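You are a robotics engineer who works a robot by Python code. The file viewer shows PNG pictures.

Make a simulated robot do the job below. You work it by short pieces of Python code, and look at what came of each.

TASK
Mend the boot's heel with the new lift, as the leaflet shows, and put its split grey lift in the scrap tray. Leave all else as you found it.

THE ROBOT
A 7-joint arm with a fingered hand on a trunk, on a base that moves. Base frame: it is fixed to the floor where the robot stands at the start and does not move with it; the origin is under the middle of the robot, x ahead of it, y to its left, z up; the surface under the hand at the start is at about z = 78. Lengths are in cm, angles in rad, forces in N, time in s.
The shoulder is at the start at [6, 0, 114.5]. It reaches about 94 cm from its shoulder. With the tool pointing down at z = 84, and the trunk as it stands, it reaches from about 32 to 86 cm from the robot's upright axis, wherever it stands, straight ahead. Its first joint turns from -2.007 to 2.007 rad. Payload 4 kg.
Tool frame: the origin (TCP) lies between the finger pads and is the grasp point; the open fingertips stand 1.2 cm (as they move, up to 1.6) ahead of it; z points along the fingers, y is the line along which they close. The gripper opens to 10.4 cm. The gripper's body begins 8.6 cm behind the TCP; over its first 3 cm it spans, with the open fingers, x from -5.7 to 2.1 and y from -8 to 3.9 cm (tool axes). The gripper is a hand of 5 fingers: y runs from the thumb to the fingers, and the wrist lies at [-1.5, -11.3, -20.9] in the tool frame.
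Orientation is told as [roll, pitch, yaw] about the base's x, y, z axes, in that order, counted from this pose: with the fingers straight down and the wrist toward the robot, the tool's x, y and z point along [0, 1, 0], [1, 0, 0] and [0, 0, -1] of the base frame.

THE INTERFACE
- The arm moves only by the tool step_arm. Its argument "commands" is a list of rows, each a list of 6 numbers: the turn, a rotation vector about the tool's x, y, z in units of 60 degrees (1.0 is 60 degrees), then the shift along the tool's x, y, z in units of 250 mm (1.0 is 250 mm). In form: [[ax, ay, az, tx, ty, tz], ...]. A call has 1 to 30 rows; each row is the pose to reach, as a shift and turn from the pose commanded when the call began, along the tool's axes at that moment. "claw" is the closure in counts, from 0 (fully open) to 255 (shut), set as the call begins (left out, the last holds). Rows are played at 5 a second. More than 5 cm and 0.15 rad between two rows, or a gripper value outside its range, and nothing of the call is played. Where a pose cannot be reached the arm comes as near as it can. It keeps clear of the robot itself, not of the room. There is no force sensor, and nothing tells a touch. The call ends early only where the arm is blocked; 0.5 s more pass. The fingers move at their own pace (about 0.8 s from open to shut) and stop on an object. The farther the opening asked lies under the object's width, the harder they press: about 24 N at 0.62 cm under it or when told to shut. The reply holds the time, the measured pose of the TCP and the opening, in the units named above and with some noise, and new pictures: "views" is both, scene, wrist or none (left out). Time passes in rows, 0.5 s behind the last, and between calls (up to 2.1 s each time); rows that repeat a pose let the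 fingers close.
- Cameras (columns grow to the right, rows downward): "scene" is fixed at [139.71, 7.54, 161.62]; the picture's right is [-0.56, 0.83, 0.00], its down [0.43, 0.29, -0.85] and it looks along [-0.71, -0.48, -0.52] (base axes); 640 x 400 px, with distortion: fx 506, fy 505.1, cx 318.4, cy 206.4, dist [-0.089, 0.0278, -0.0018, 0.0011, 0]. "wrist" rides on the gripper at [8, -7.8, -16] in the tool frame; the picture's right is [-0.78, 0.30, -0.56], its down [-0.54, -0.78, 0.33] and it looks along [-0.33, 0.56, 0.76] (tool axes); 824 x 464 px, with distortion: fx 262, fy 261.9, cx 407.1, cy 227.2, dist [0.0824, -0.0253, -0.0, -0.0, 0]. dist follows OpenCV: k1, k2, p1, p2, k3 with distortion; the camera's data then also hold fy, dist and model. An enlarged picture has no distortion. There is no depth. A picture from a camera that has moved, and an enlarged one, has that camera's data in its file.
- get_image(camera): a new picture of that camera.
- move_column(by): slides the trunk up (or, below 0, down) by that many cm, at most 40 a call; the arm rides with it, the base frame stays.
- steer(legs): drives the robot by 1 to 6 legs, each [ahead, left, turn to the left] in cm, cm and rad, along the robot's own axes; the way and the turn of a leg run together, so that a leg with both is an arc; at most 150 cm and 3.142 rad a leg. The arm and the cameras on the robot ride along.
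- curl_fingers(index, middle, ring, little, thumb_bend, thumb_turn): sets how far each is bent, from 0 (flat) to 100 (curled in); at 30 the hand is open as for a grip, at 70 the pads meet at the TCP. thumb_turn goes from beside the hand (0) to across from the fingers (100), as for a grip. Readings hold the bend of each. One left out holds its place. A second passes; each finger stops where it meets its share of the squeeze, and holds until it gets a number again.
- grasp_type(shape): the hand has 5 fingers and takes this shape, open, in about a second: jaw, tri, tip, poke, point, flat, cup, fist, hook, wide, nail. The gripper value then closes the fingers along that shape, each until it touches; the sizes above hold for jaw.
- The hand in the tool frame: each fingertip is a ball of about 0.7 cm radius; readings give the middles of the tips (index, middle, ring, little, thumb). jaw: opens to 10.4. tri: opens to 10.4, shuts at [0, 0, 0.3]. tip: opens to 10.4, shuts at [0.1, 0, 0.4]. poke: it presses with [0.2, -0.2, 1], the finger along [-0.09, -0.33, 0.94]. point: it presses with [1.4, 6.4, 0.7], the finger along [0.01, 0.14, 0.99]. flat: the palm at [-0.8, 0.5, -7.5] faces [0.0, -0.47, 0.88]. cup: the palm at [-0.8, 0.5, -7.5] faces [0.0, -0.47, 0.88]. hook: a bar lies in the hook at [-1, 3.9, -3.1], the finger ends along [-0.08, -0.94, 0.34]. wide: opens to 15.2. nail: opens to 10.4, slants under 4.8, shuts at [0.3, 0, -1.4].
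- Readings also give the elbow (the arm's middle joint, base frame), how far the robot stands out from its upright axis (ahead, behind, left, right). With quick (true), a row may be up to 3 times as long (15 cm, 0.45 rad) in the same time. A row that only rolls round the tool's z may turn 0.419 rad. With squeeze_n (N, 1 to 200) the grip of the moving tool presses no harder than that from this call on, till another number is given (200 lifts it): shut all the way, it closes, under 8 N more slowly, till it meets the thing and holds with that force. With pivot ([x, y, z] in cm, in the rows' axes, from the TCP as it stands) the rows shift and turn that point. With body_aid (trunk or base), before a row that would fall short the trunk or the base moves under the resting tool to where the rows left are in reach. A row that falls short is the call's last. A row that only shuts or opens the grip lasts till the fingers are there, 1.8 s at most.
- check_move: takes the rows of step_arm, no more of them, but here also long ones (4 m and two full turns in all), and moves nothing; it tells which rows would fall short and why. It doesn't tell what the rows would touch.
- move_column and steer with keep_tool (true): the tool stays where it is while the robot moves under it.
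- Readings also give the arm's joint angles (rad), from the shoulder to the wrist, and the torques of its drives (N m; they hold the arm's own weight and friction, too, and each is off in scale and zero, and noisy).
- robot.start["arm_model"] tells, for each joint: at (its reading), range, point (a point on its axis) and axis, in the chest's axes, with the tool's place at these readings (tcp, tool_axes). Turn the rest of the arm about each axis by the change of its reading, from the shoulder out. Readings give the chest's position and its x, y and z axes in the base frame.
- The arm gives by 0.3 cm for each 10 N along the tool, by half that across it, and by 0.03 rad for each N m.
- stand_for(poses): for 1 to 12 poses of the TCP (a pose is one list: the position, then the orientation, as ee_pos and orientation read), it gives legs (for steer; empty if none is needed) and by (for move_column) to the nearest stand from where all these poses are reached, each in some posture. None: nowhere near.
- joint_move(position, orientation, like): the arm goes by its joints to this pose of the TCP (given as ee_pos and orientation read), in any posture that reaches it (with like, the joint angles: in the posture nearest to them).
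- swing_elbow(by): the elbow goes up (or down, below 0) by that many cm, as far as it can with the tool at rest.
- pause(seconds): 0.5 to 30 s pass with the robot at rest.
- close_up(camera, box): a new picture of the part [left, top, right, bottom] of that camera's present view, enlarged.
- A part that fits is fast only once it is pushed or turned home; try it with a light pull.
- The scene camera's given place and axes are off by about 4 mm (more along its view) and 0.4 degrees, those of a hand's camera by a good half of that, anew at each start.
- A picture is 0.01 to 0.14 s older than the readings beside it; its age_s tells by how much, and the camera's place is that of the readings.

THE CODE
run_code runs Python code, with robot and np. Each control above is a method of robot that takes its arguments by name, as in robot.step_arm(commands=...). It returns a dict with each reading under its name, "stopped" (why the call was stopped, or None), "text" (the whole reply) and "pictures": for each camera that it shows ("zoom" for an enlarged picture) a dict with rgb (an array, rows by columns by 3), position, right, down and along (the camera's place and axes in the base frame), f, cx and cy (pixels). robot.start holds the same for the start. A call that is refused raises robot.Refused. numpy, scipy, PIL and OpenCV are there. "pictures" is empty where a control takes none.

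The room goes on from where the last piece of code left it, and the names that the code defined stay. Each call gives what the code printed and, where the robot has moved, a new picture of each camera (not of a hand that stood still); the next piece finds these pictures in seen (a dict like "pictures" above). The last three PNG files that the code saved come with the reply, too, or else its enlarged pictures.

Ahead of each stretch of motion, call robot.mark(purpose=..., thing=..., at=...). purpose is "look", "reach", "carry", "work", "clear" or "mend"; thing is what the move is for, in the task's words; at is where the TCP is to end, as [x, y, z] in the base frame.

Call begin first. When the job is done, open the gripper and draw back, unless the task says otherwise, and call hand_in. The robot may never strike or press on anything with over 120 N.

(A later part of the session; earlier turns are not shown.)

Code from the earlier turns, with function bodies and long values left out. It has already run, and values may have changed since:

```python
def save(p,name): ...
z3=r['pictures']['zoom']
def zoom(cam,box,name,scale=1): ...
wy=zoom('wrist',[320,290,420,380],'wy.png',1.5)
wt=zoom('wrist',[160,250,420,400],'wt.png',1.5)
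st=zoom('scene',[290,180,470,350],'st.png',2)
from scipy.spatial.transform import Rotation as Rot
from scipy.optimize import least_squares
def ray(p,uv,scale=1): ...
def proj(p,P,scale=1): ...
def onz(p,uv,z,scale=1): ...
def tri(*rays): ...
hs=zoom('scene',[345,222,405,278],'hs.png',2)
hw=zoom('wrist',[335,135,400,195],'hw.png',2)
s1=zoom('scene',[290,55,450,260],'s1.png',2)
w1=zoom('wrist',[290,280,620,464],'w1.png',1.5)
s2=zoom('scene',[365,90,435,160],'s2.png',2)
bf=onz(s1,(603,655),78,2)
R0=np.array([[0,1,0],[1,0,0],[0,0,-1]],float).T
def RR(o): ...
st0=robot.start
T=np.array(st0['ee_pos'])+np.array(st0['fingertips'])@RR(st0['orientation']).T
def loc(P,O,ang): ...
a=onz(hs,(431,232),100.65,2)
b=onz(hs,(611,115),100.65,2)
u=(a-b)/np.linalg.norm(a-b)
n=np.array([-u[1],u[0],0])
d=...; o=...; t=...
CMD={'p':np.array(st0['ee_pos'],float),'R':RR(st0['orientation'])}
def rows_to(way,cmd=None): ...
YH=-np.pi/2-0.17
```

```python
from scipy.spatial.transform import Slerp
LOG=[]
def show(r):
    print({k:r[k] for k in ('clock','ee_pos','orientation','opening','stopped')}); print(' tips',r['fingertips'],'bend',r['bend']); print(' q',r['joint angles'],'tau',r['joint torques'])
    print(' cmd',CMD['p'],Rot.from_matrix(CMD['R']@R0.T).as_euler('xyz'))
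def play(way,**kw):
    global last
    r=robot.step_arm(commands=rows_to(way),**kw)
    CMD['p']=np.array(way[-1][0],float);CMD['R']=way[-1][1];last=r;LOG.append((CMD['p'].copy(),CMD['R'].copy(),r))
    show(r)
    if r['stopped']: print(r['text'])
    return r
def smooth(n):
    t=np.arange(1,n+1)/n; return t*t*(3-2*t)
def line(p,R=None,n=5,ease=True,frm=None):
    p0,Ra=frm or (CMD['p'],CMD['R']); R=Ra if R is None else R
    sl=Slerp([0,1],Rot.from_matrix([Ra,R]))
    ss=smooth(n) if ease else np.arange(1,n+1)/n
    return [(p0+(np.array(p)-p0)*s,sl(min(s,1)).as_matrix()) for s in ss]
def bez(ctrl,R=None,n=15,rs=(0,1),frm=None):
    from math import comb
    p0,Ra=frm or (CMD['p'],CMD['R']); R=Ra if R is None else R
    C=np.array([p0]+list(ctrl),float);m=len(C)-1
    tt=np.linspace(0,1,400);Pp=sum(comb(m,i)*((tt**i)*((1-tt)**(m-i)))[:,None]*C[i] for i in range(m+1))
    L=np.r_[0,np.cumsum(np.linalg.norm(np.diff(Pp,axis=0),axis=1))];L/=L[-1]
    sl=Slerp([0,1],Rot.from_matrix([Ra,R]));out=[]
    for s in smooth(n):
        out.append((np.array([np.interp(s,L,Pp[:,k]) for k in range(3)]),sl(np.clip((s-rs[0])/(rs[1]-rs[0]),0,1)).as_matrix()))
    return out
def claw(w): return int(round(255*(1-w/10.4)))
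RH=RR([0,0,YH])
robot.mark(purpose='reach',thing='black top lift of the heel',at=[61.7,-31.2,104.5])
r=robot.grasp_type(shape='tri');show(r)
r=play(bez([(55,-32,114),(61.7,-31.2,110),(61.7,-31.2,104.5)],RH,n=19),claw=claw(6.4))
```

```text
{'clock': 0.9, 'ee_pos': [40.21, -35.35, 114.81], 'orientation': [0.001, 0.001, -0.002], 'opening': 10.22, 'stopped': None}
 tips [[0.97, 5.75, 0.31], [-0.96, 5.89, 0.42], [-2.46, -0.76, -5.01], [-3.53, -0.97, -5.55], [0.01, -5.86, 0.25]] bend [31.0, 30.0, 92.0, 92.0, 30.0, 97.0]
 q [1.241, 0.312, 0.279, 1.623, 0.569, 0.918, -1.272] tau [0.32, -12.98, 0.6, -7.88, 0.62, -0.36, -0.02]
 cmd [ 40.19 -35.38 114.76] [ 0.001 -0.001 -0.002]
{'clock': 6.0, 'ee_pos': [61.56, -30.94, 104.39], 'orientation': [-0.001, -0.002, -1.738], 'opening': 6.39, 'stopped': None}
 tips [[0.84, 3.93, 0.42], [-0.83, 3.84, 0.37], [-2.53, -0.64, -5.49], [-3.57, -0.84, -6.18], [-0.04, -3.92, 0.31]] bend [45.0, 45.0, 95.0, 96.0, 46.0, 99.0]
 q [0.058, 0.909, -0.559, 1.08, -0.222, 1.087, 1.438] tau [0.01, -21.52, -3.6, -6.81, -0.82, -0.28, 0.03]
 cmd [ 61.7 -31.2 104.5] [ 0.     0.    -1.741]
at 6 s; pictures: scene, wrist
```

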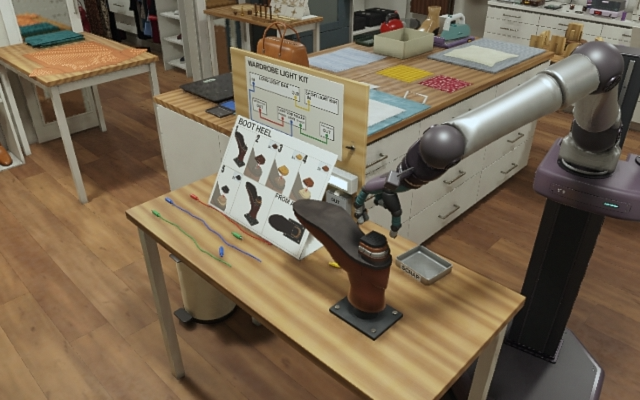

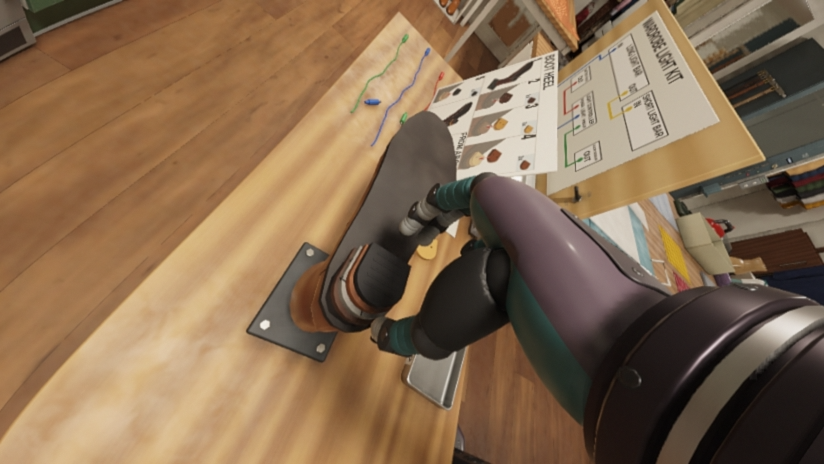

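```python
print(last['text'])
W1=seen['wrist'];S1=seen['scene']
h1=zoom('wrist',[320,215,440,345],'h1.png',2)
print({k:v for k,v in h1.items() if k!='rgb'})
h1b=zoom('wrist',[240,235,350,365],'h1b.png',2)
hs1=zoom('scene',[340,190,420,275],'hs1.png',2)
```

```text
clock: 6.0
ee_pos: [61.56, -30.94, 104.39]
orientation: [-0.001, -0.002, -1.738]
opening: 6.39
shape: tri
bend: [45.0, 45.0, 95.0, 96.0, 46.0, 99.0]
fingertips: [[0.84, 3.93, 0.42], [-0.83, 3.84, 0.37], [-2.53, -0.64, -5.49], [-3.57, -0.84, -6.18], [-0.04, -3.92, 0.31]]
joint angles: [0.058, 0.909, -0.559, 1.08, -0.222, 1.087, 1.438]
joint torques: [0.01, -21.52, -3.6, -6.81, -0.82, -0.28, 0.03]
elbow: [33.58, -1.79, 136.01]
joints allow a turn about the tool's z of: [0.873, -2.967]
trunk travel left (down, up): [-72.5, 26.5]
robot x, y, heading: [-0.08, -0.02, -0.002]
stands out: [67.2, 27.6, 27.6, 37.9]
chest position: [0.18, 0.09, 114.39]
chest axes: [[1.0, 0.0, -0.002], [0.0, 1.0, 0.0], [0.002, 0.0, 1.0]]
{'position': array([ 70.81, -24.67, 120.48]), 'right': array([-0.814, -0.162,  0.557]), 'down': array([-0.397,  0.855, -0.333]), 'along': array([-0.423, -0.492, -0.761]), 'f': 939.6, 'cx': 507.9, 'cy': 43.7, 'age_s': 0.047}
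at 6 s; pictures: h1.png, h1b.png, hs1.png
```

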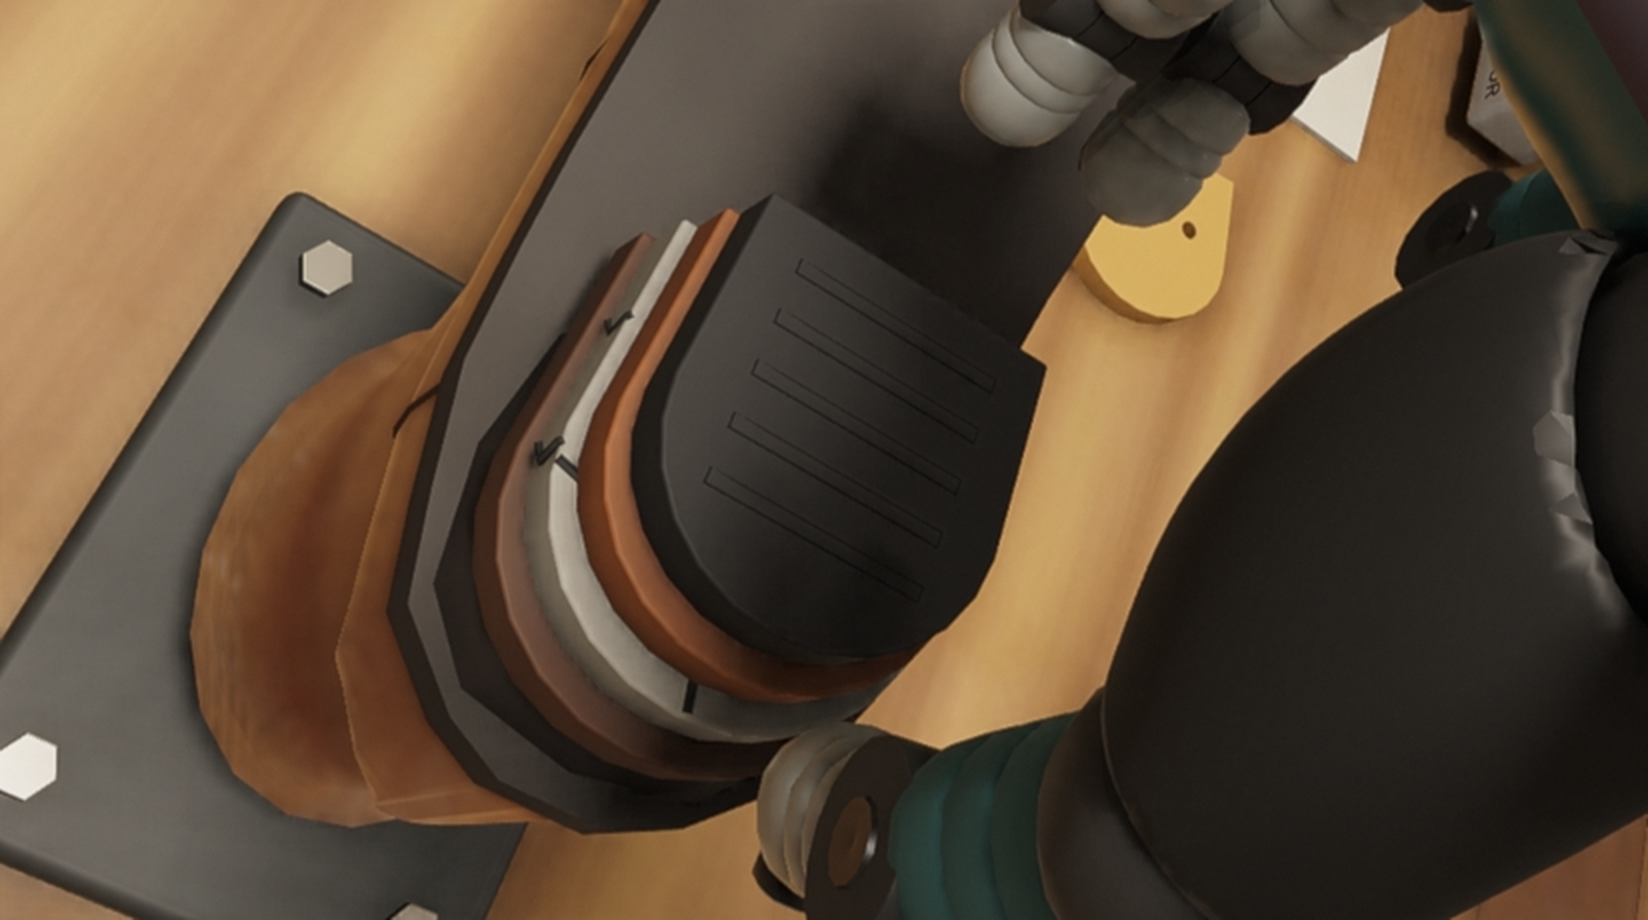

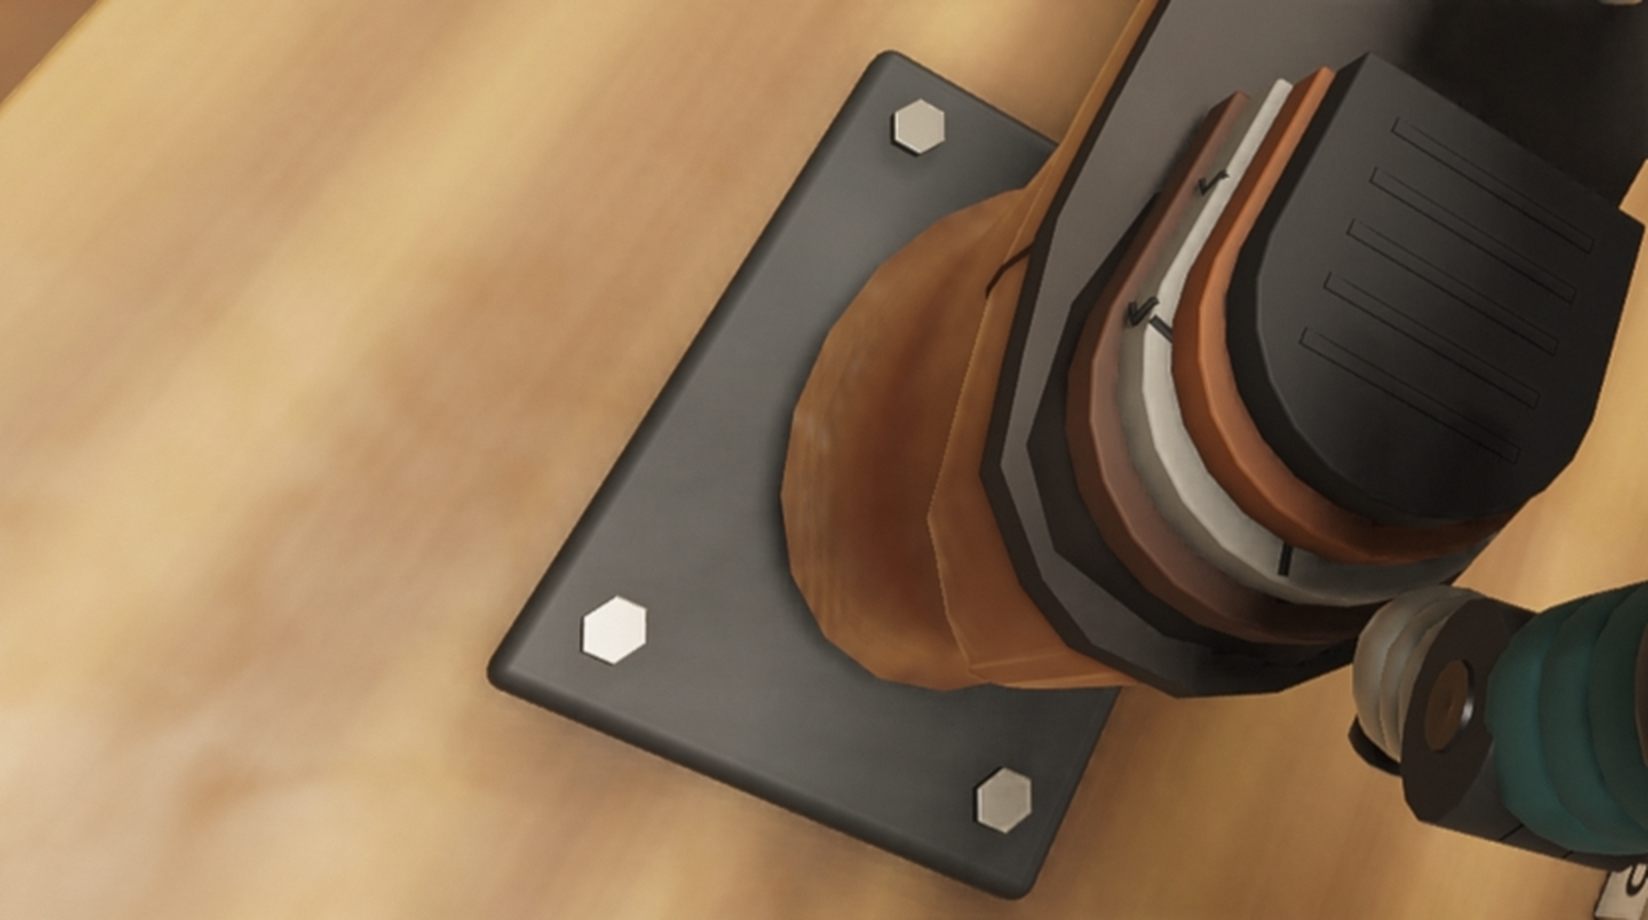

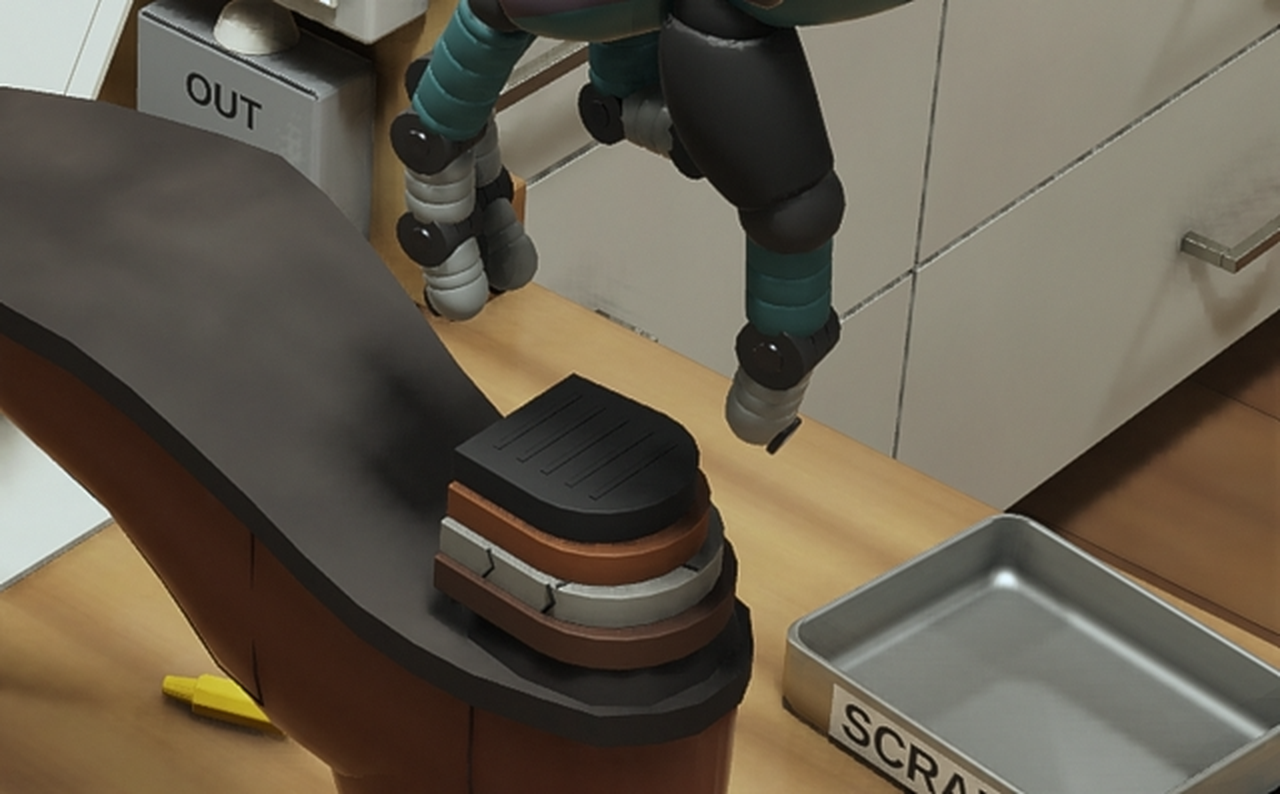

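```python
print(robot.get_image(camera='scene')['text'])
OBS=[] # (name, pic, view id, uv, scale)
def ob(p,view,scale,**pts):
    for k,uv in pts.items(): OBS.append((k,p,view,uv,scale))
ob(hs,'S',2,A=(431,232),B=(611,115),g1=(643,307),g2=(768,222),g3=(488,227),g4=(613,144),cr=(799,413),oA=(421,286),gA=(411,338),bA=(400,392))
ob(hw,'w0',2,A=(1226,415),B=(1026,646),g1=(940,192),g2=(784,346),g3=(1159,402),g4=(1015,567),cr=(640,243))
ob(h1,'w1',2,A=(773,194),B=(1046,367),g1=(704,483),g2=(917,601),g3=(801,259),g4=(996,378),cr=(688,712),oA=(727,208),gA=(684,220),bA=(641,233),yh2=(1189,230),yc2=(1233,181),lb=(1358,162))
ob(h1b,'w1',2,b1=(1004,799),b2=(615,629),b3=(919,125))
ob(st,'S',2,b1=(706,613),b2=(606,696),b3=(439,586))
ob(z3,'w0',1,b1=(80,430),b2=(205,310))
ob(wy,'w0',1.5,yh2=(543,394))
ob(wt,'w0',1.5,lb=(967,650))
ob(s1,'S',2,lt=(514,391));ob(w1,'w0',1.5,lt=(735,402))
ob(wy,'w0',1.5,yp=(703,73));ob(hs1,'S',2,yp=(164,686))
# fingertips: known from readings
def tipsW(r): return np.array(r['ee_pos'])+np.array(r['fingertips'])@RR(r['orientation']).T
TIP=[]
def obt(p,view,scale,r,**pts):
    for k,uv in pts.items(): TIP.append((int(k[1]),r,p,view,uv,scale))
obt(hs1,'S',2,last,t0=(457,291),t1=(508,260),t4=(757,413))
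obt(h1,'w1',2,last,t0=(1021,88),t1=(1141,166))
obt(s2,'S',2,st0,t0=(638,684),t4=(858,478))
CAMT=np.array([8,-7.8,-16.])
def corr(p,c,dv=None):
    M=np.stack([p['right'],p['down'],p['along']],1)
    M2=M@Rot.from_rotvec(c[3:]).as_matrix();pos=p['position']+M@c[:3]
    if dv is not None:
        M2=Rot.from_rotvec(dv[3:]).as_matrix()@M2;pos=pos+dv[:3]
    q=dict(p);q.update(position=pos,right=M2[:,0],down=M2[:,1],along=M2[:,2]);return q
def BA(verbose=True):
    global cS,cW,PT,DV
    names=sorted({o[0] for o in OBS});views=sorted({o[2] for o in OBS}-{'S'})
    P0=[tri(*[ray(o[1],o[3],o[4]) for o in OBS if o[0]==n])[0] for n in names]
    def un(x): return x[:6],x[6:12],dict(zip(views,x[12:12+6*len(views)].reshape(-1,6))),dict(zip(names,x[12+6*len(views):].reshape(-1,3)))
    def res(x):
        cs,cw,dv,P=un(x);o=[cs/[.3,.3,.5,.005,.005,.005],cw/[.2,.2,.25,.003,.003,.003]]
        for v in views:o.append(dv[v]/[.05,.05,.05,.0015,.0015,.0015])
        for n,p,v,uv,sc in OBS:
            q=corr(p,cs) if v=='S' else corr(p,cw,dv[v]);o.append((proj(q,P[n],sc)[0]-uv)/2.0)
        for i,r,p,v,uv,sc in TIP:
            q=corr(p,cs) if v=='S' else corr(p,cw);X=tipsW(r)[i];d=np.linalg.norm(X-q['position'])
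            o.append((proj(q,X,sc)[0]-uv)/(0.08*p['f']*sc/d))
        return np.concatenate(o)
    s=least_squares(res,np.r_[np.zeros(12+6*len(views)),np.ravel(P0)],loss='soft_l1',x_scale='jac')
    cS,cW,DV,PT=un(s.x);r=res(s.x)
    if verbose:
        print('cS',cS,'cW',cW,DV,'rms',np.sqrt(np.mean(r**2)))
        for n in names:print(n,PT[n])
        k=12+6*len(views);rr=r[k:].reshape(-1,2)
        print([(o[0],o[2],np.round(e,1).tolist()) for o,e in zip(OBS,rr) if np.abs(e).max()>1.5]);print(rr[len(OBS):].T)
BA()
```

```text
taken
cS [ 0.28  -0.102 -0.772  0.003 -0.007 -0.003] cW [-0.196  0.278  0.485 -0.001 -0.    -0.   ] {'w0': array([ 0.008,  0.017, -0.006,  0.001, -0.   , -0.   ]), 'w1': array([-0.023, -0.003,  0.007,  0.   ,  0.001,  0.   ])} rms 0.49097364970897367
A [ 62.9   -34.218 100.593]
B [ 58.692 -33.489 100.629]
b1 [ 57.973 -26.64   79.498]
b2 [ 65.863 -27.987  79.509]
b3 [ 64.042 -38.816  79.639]
bA [ 63.478 -34.276  97.926]
cr [ 61.591 -28.553  98.777]
g1 [ 62.857 -30.601 100.636]
g2 [ 59.913 -30.101 100.649]
g3 [ 62.381 -33.53  100.666]
g4 [ 59.41  -33.046 100.66 ]
gA [ 63.273 -34.26   98.826]
lb [ 34.307 -54.792  78.349]
lt [ 38.411 -55.632 104.406]
oA [ 63.076 -34.243  99.681]
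yc2 [ 75.542 -20.366 126.432]
yh2 [ 41.095 -49.317  78.882]
yp [ 50.208 -50.339  78.584]
[]
[[ 0.682  0.466  1.616  0.086 -0.823 -0.861 -0.456]
 [ 0.387  0.918 -0.819  0.046  0.738 -1.214  0.197]]
at 6 s; pictures: none, as the robot has not moved
```

```python
OFF=np.array([-0.12,0.2,-0.1])  # measured minus commanded near the heel
HO=(PT['A']+PT['B'])/2; HO[2]=100.62
HA=-0.171; HU=np.array([np.cos(HA),np.sin(HA),0]); HV=np.array([-np.sin(HA),np.cos(HA),0])
YH=-np.pi/2+HA; RH=RR([0,0,YH])
PB=HO+2.33*HV; PB[2]=100.68; print(PB)
robot.mark(purpose='reach',thing='black top lift of the heel',at=PB.tolist())
r=play(line(PB-OFF,RH,n=6))
def cw(p): return corr(p,cW)
def cs(p): return corr(p,cS)
h2=zoom('wrist',[345,205,465,345],'h2.png',2)
hs2=zoom('scene',[345,215,405,278],'hs2.png',2)
```

```text
[ 61.192 -31.557 100.68 ]
{'clock': 7.5, 'ee_pos': [61.26, -31.48, 100.68], 'orientation': [-0.001, -0.002, -1.738], 'opening': 6.39, 'stopped': None}
 tips [[0.84, 3.93, 0.42], [-0.83, 3.84, 0.37], [-2.53, -0.64, -5.49], [-3.57, -0.84, -6.18], [-0.04, -3.92, 0.31]] bend [45.0, 45.0, 95.0, 96.0, 46.0, 99.0]
 q [0.063, 0.956, -0.557, 1.115, -0.216, 1.014, 1.468] tau [1.15, -20.53, -3.73, -6.83, -0.71, -0.3, 0.02]
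 cmd [ 61.312 -31.757 100.78 ] [ 0.     0.    -1.742]
at 8 s; pictures: scene, wrist, h2.png, hs2.png
```

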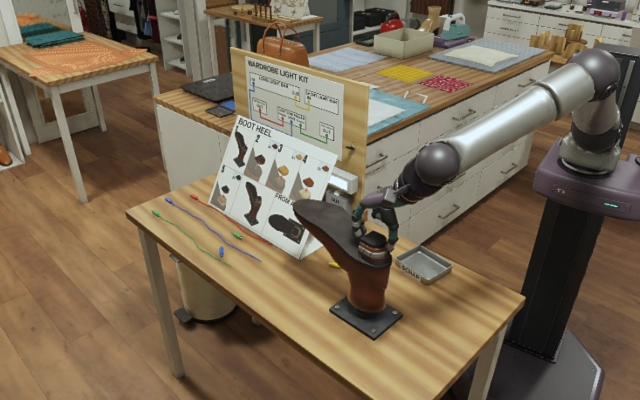

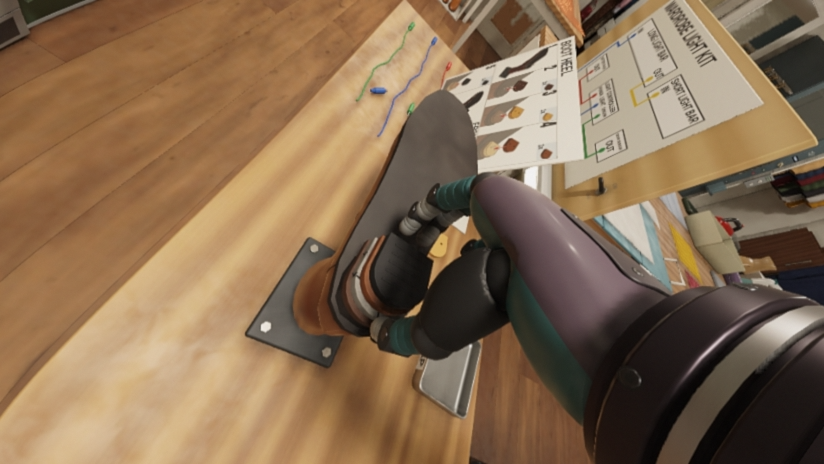

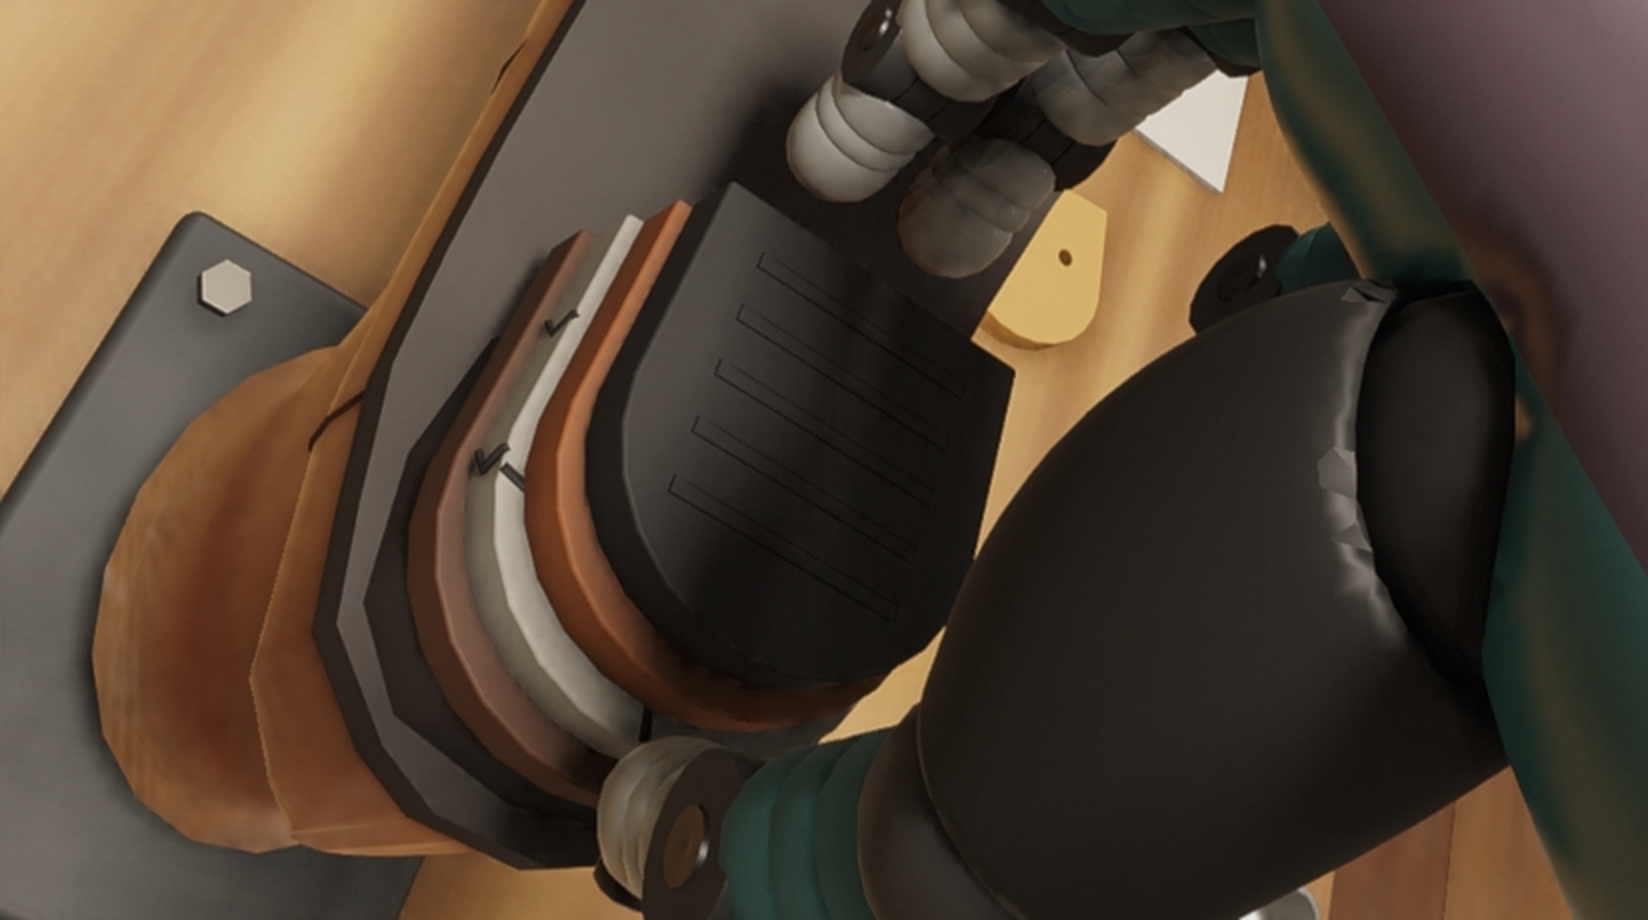

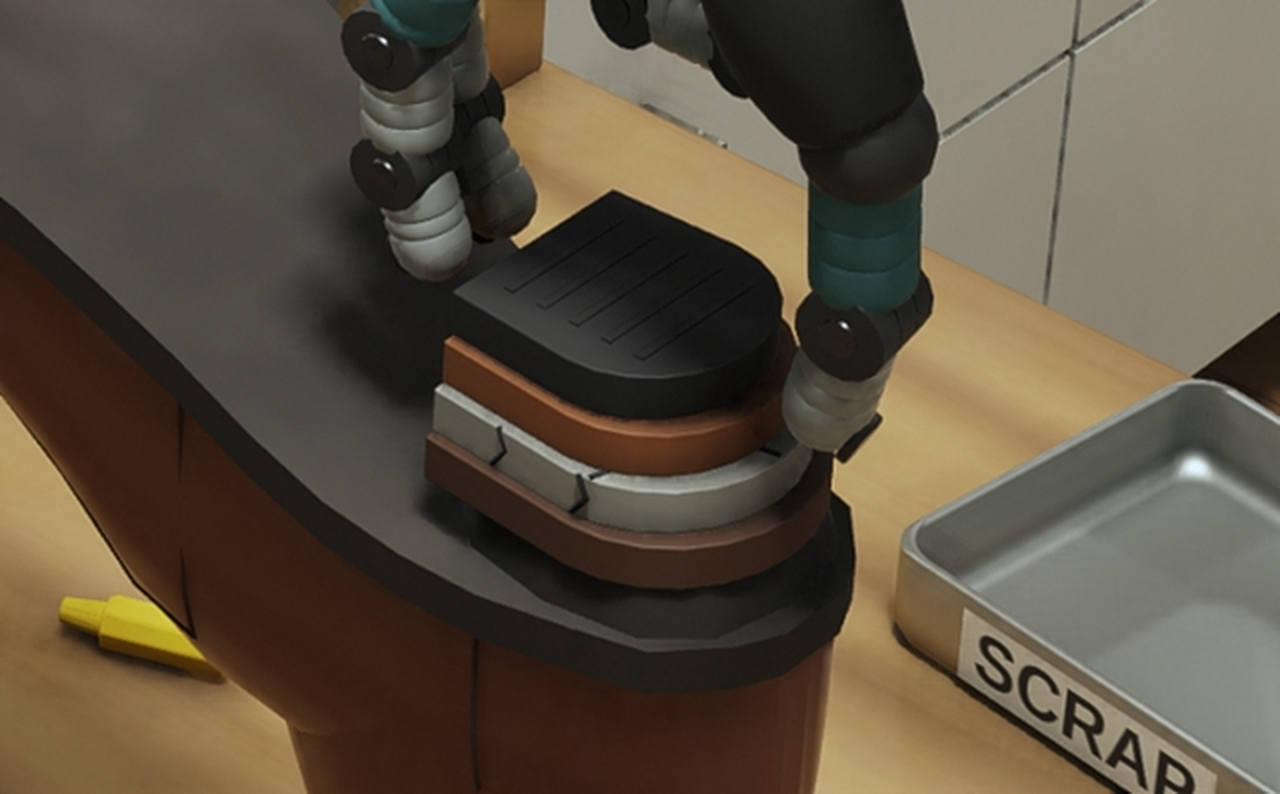

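```python
print(proj(cw(h2),[PT['A'],PT['B'],PT['g1'],PT['cr']],2))
print(proj(cw(h2),tipsW(last)[[0,1,4]],2),proj(cs(hs2),tipsW(last)[[0,1,4]],2))
ob(h2,'w2',2,A=(732,181),B=(1014,373),g1=(668,491),g3=(763,253),cr=(645,740),oA=(680,200),gA=(629,215),bA=(583,229),yh2=(1065,257),lb=(1222,192),b3=(226,287))
OBS[:]=[o for o in OBS if o[0]!='yc2']
obt(hs2,'S',2,last,t0=(431,241),t1=(498,200),t4=(824,413))
obt(h2,'w2',2,last,t0=(846,142),t1=(958,220))
BA()
```

```text
[[ 730.511  185.748]
 [1016.216  374.846]
 [ 667.037  495.827]
 [ 643.687  747.754]]
[[839.848 149.633]
 [945.48  226.775]
 [675.065 829.547]] [[432.152 244.249]
 [498.587 204.409]
 [830.582 405.673]]
cS [ 0.367 -0.141 -0.951  0.002 -0.008 -0.004] cW [-0.234  0.32   0.405 -0.001 -0.    -0.001] {'w0': array([ 0.012,  0.017, -0.003,  0.001, -0.001, -0.   ]), 'w1': array([-0.062, -0.034, -0.003,  0.   ,  0.001,  0.001]), 'w2': array([ 0.004,  0.026,  0.024,  0.   ,  0.   , -0.   ])} rms 0.5385324975893371
A [ 62.893 -34.203 100.562]
B [ 58.677 -33.467 100.587]
b1 [ 57.946 -26.605  79.421]
b2 [ 65.854 -27.948  79.428]
b3 [ 64.02  -38.796  79.53 ]
bA [ 63.456 -34.265  97.875]
cr [ 61.578 -28.527  98.738]
g1 [ 62.849 -30.574 100.6  ]
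g2 [ 59.895 -30.074 100.616]
g3 [ 62.368 -33.508 100.634]
g4 [ 59.394 -33.027 100.625]
gA [ 63.27  -34.235  98.788]
lb [ 34.246 -54.872  78.227]
lt [ 38.362 -55.704 104.353]
oA [ 63.058 -34.228  99.638]
yh2 [ 41.047 -49.358  78.797]
yp [ 50.184 -50.37   78.477]
[]
[[ 0.468  0.248  1.195  0.527 -0.45  -0.972 -0.476  0.033 -0.093  0.956 -0.483 -1.556]
 [ 0.068  0.62  -1.088 -0.466  0.192 -1.187  0.286  0.301  0.582 -1.887  0.636  0.496]]
at 8 s; pictures: none, as the robot has not moved
```

```python
r=play([(CMD['p'],CMD['R'])],claw=255,squeeze_n=24)
h3=zoom('wrist',[345,205,465,345],'h3.png',2)
hs3=zoom('scene',[345,215,405,278],'hs3.png',2)
```

```text
{'clock': 9.4, 'ee_pos': [61.26, -31.65, 100.72], 'orientation': [-0.001, -0.004, -1.738], 'opening': 3.85, 'stopped': None}
 tips [[0.82, 2.78, 0.42], [-0.92, 2.8, 0.34], [-2.49, -0.76, -6.22], [-3.65, -0.73, -6.76], [0.1, -2.82, 0.35]] bend [54.0, 54.0, 100.0, 100.0, 55.0, 100.0]
 q [0.063, 0.956, -0.557, 1.114, -0.216, 1.012, 1.468] tau [-0.27, -21.54, -3.33, -6.76, -0.58, 0.01, -0.02]
 cmd [ 61.312 -31.757 100.78 ] [ 0.     0.    -1.742]
at 9 s; pictures: scene, wrist, h3.png, hs3.png
```

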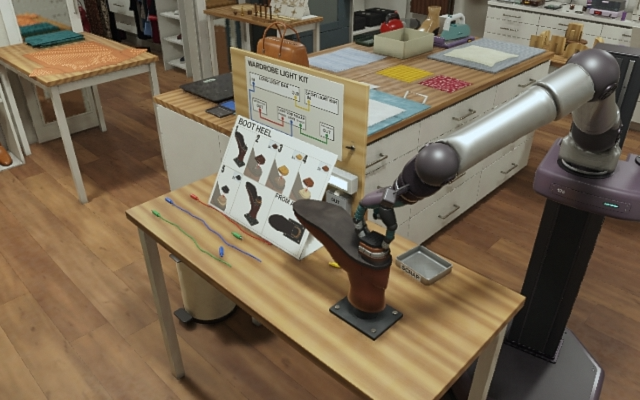

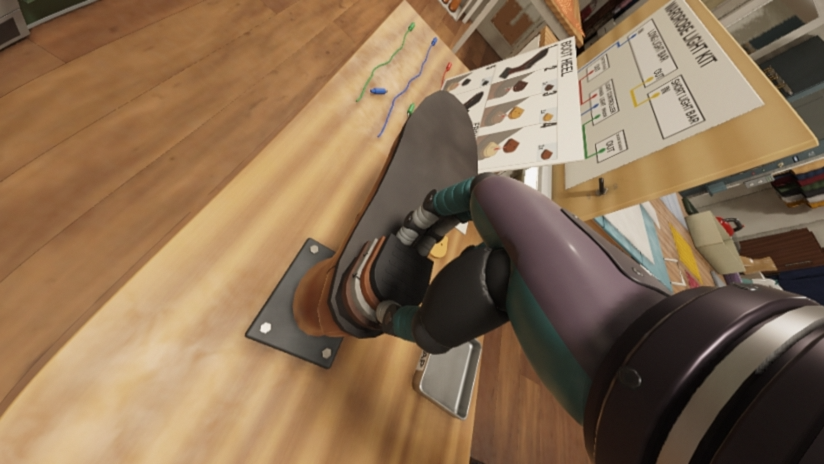

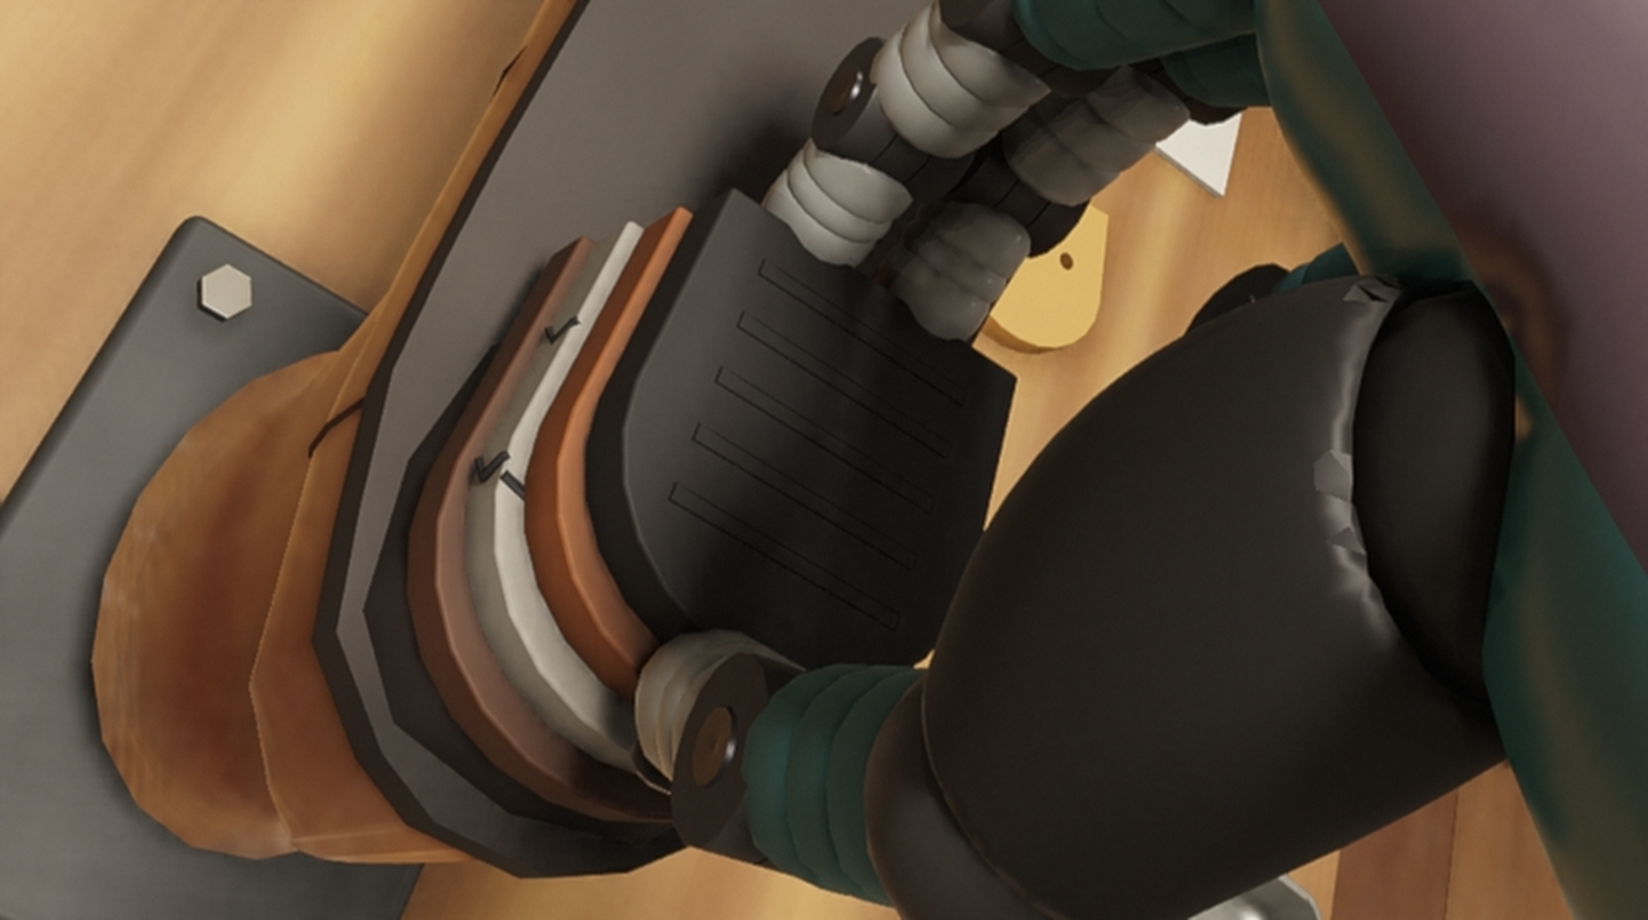

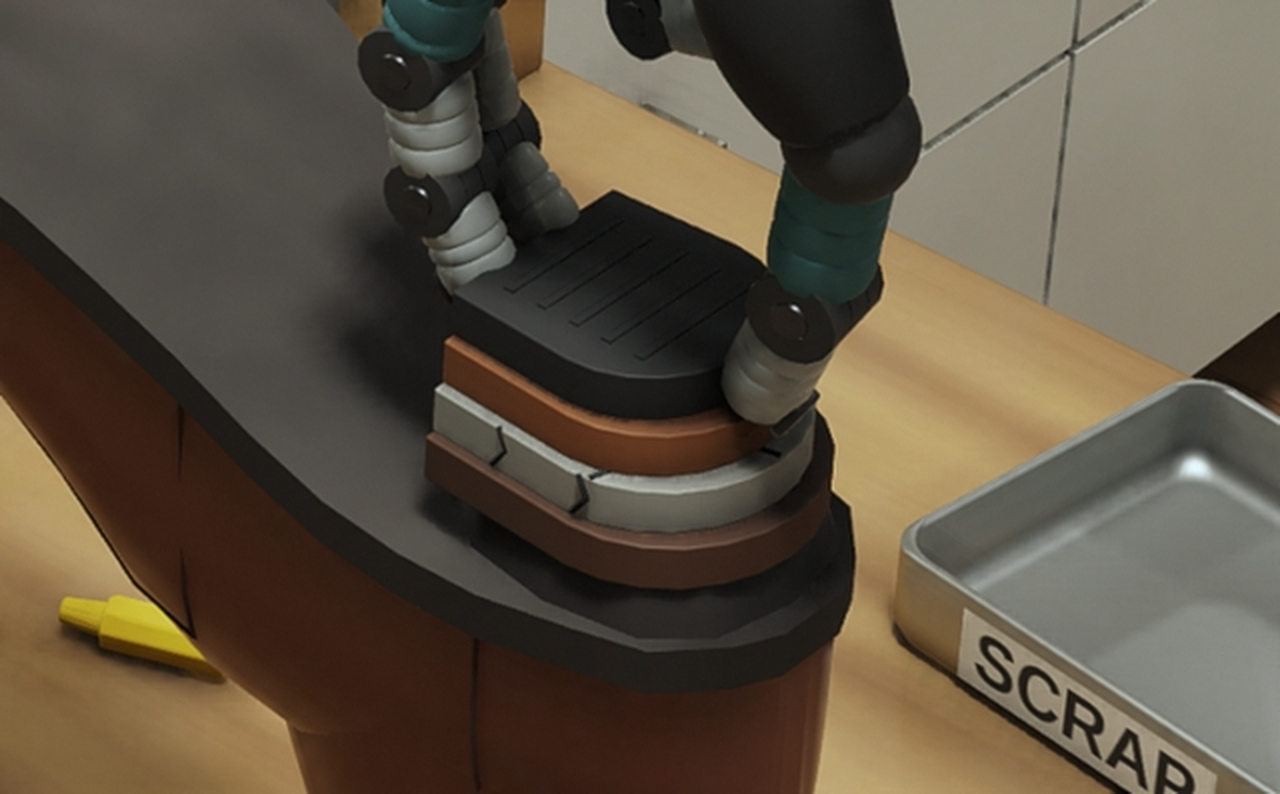

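```python
robot.mark(purpose='work',thing='black top lift: pull it off the pins',at=(PB+[0,0,3]).tolist())
G_black=(CMD['p'].copy(),CMD['R'].copy())
p0=CMD['p'].copy()
r=play([(p0+[0,0,d],RH) for d in (0.15,0.35,0.6,0.9,1.3,1.8,2.4,2.8,3.0)])
h4=zoom('wrist',[345,205,465,345],'h4.png',2)
hs4=zoom('scene',[345,208,405,271],'hs4.png',2)
```

```text
{'clock': 11.7, 'ee_pos': [61.34, -31.57, 103.71], 'orientation': [-0.001, -0.004, -1.738], 'opening': 3.72, 'stopped': None}
 tips [[0.83, 2.7, 0.38], [-0.86, 2.81, 0.43], [-2.54, -0.46, -6.58], [-3.68, -0.62, -7.13], [0.05, -2.93, 0.32]] bend [54.0, 54.0, 100.0, 100.0, 55.0, 100.0]
 q [0.065, 0.918, -0.562, 1.089, -0.218, 1.066, 1.435] tau [0.15, -21.58, -3.55, -7.21, -0.75, -0.12, -0.03]
 cmd [ 61.312 -31.757 103.78 ] [ 0.     0.    -1.742]
at 12 s; pictures: scene, wrist, h4.png, hs4.png
```

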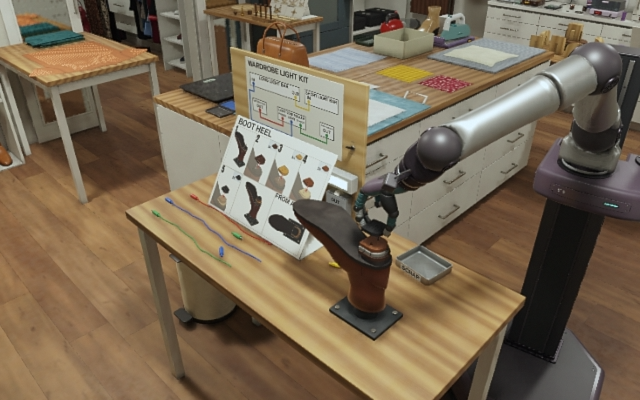

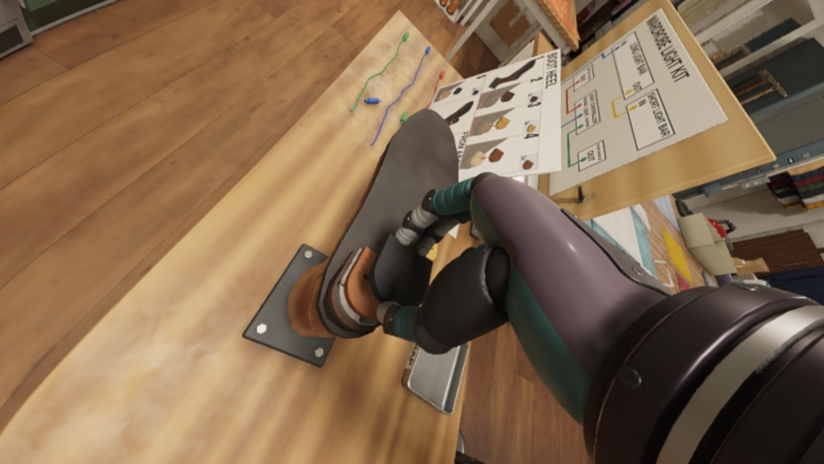

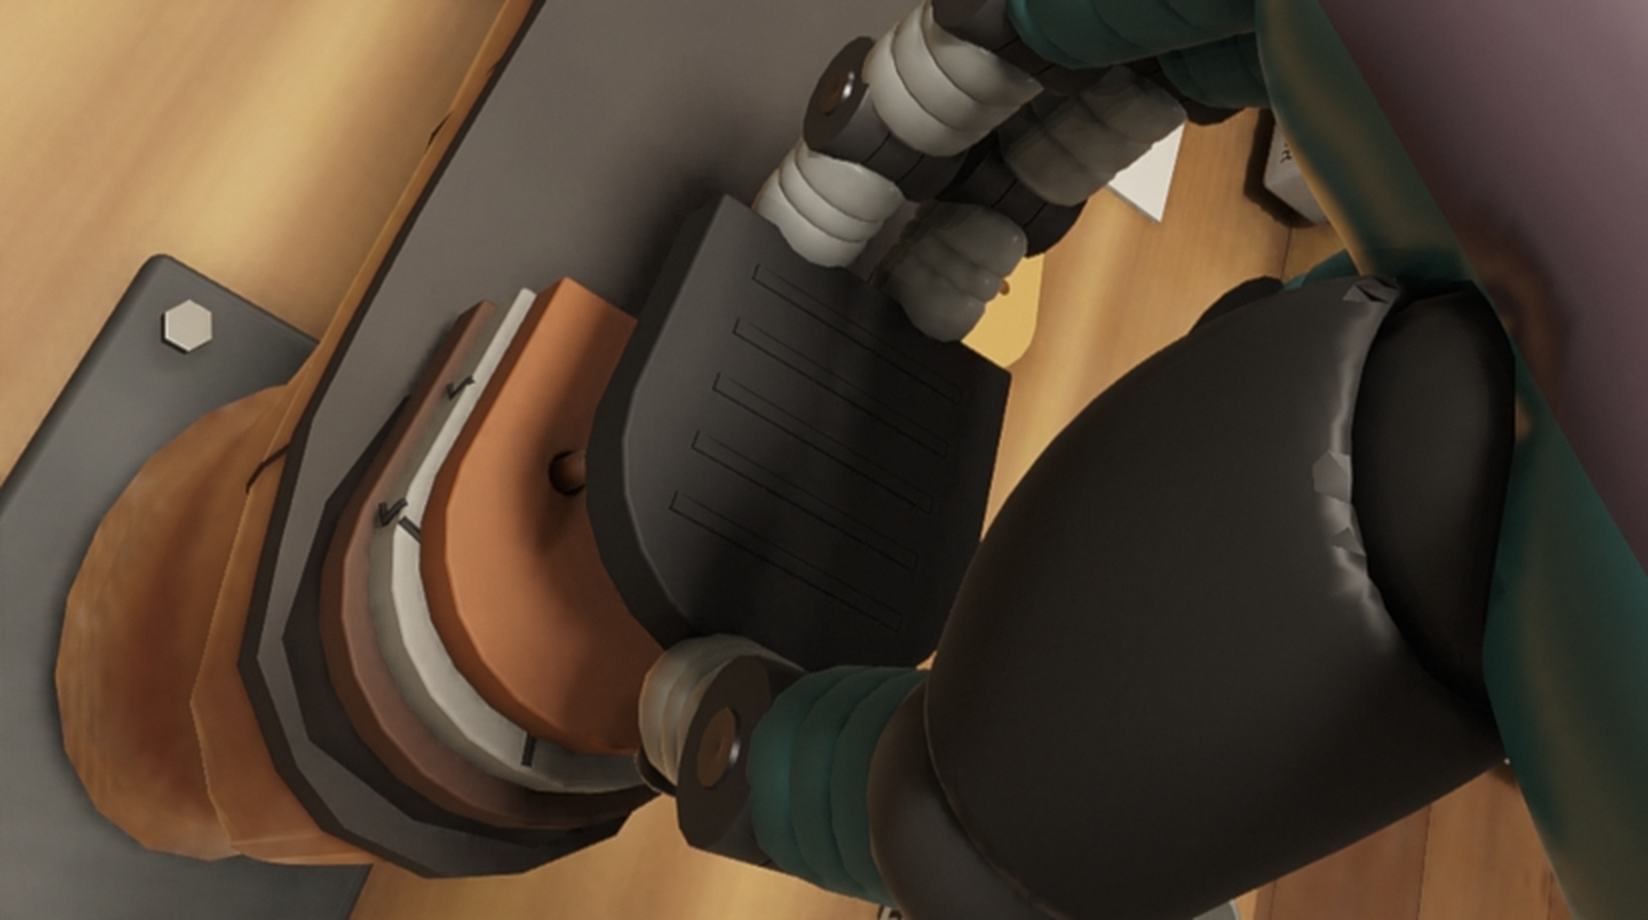

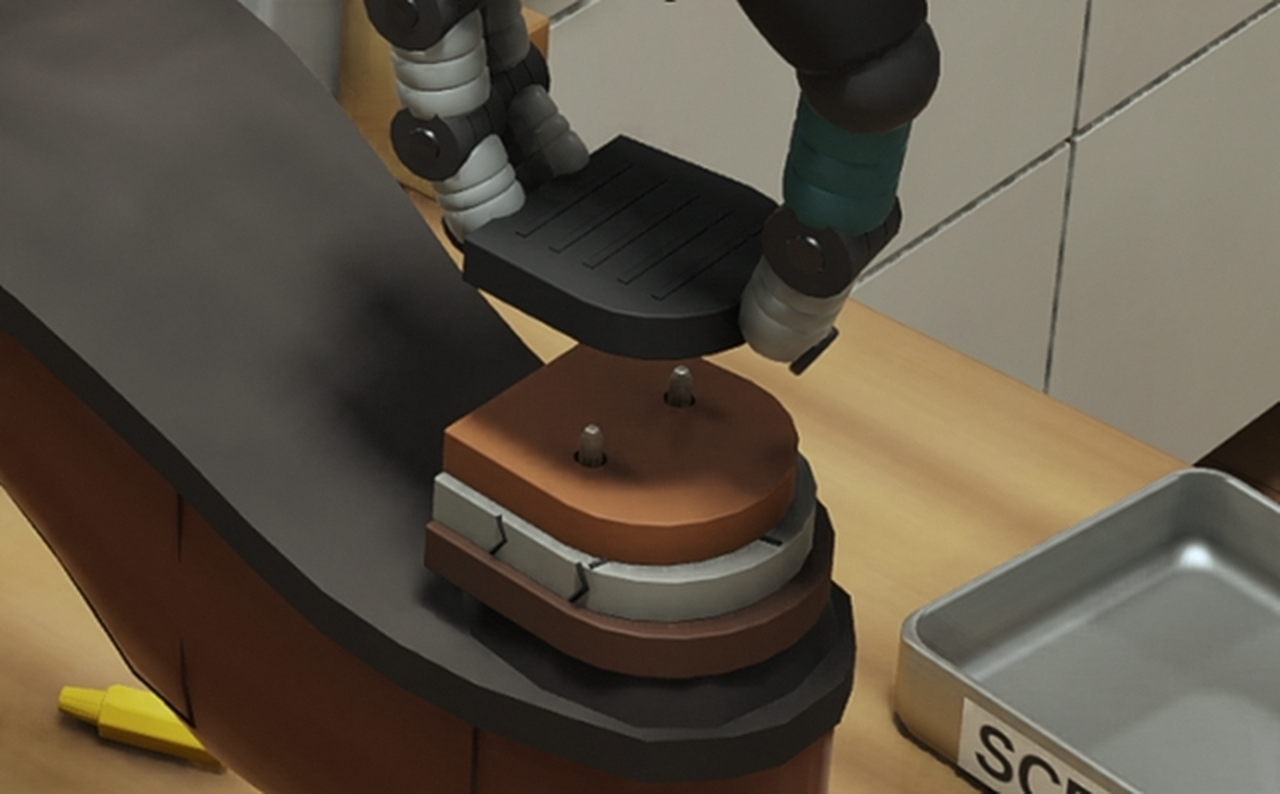

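```python
for q in [(591,458),(680,399)]:
    P=onz(cs(hs4),q,99.68,2);print('hole',P,loc(P,HO,HA))
print('holeW',loc(onz(cw(h4),(568,473),99.68,2),HO,HA))
print('orange outline',loc([onz(cs(hs4),q,99.68,2) for q in [(445,431),(582,512),(650,525),(730,513),(775,488),(797,450),(780,405)]],HO,HA).T)
print('orange outline W',loc([onz(cw(h4),q,99.68,2) for q in [(567,278),(452,467),(441,540),(468,645),(510,702),(565,738)]],HO,HA).T)
TB=np.array([60,-15.5,79.1])
way=bez([(61,-17,108),(60.1,-15.7,104),TB-OFF+[0,0,2]],RH,n=16)
way+=line(TB-OFF,RH,n=4,frm=way[-1])
print(np.array([w[0] for w in way]).T)
```

```text
hole [ 62.409 -31.762  99.68 ] [1.234 2.336]
hole [ 60.047 -31.358  99.68 ] [-1.162  2.332]
holeW [1.318 2.385]
orange outline [[ 2.357  2.529  2.022  0.83  -0.252 -1.374 -2.215]
 [ 0.07   3.202  4.239  4.98   5.081  4.676  3.662]]
orange outline W [[2.391 2.677 2.416 1.592 0.847 0.044]
 [0.116 3.039 3.867 4.784 5.135 5.211]]
[[ 61.304  61.277  61.228  61.147  61.017  60.817  60.58   60.4    60.282  60.207  60.161  60.136  60.124  60.12   60.12   60.12   60.12   60.12
   60.12   60.12 ]
 [-31.364 -30.249 -28.505 -26.218 -23.475 -20.488 -18.099 -16.852 -16.251 -15.954 -15.808 -15.74  -15.712 -15.702 -15.7   -15.7   -15.7   -15.7
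  -15.7   -15.7  ]
 [103.891 104.195 104.621 105.055 105.257 104.65  102.472  99.332  95.993  92.718  89.646  86.89   84.561  82.765  81.609  81.2    80.887  80.2
   79.512  79.2  ]]
at 12 s; pictures: none, as the robot has not moved
```

```python
robot.mark(purpose='carry',thing='black top lift: lay it aside on the table',at=TB.tolist())
way=bez([(61,-17,108),(60.1,-15.7,104),TB-OFF],RH,n=19)
r=play(way)
def zoomat(cam,P,half,name,scale=2):
    base=seen[cam] if cam=='scene' else last['pictures'].get('wrist',None) or robot.get_image(camera='wrist')['pictures']['wrist']
    u,v=proj(cs(base) if cam=='scene' else cw(base),P)[0]
    return zoom(cam,[int(round(u-half)),int(round(v-half)),int(round(u+half)),int(round(v+half))],name,scale)
h5=zoom('wrist',[345,205,465,345],'h5.png',2)
hs5=zoomat('scene',TB,30,'hs5.png')
```

```text
{'clock': 15.8, 'ee_pos': [59.86, -15.59, 79.16], 'orientation': [-0.001, -0.004, -1.738], 'opening': 3.72, 'stopped': None}
 tips [[0.83, 2.7, 0.38], [-0.77, 2.66, 0.35], [-2.45, -0.31, -6.54], [-3.68, -0.62, -7.13], [0.12, -2.86, 0.26]] bend [54.0, 54.0, 100.0, 100.0, 55.0, 100.0]
 q [-0.225, 1.258, -0.504, 1.281, -0.22, 0.791, 1.929] tau [-0.29, -20.52, -3.7, -3.81, -0.45, -0.11, 0.05]
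 cmd [ 60.12 -15.7   79.2 ] [ 0.     0.    -1.742]
at 16 s; pictures: scene, wrist, h5.png, hs5.png
```

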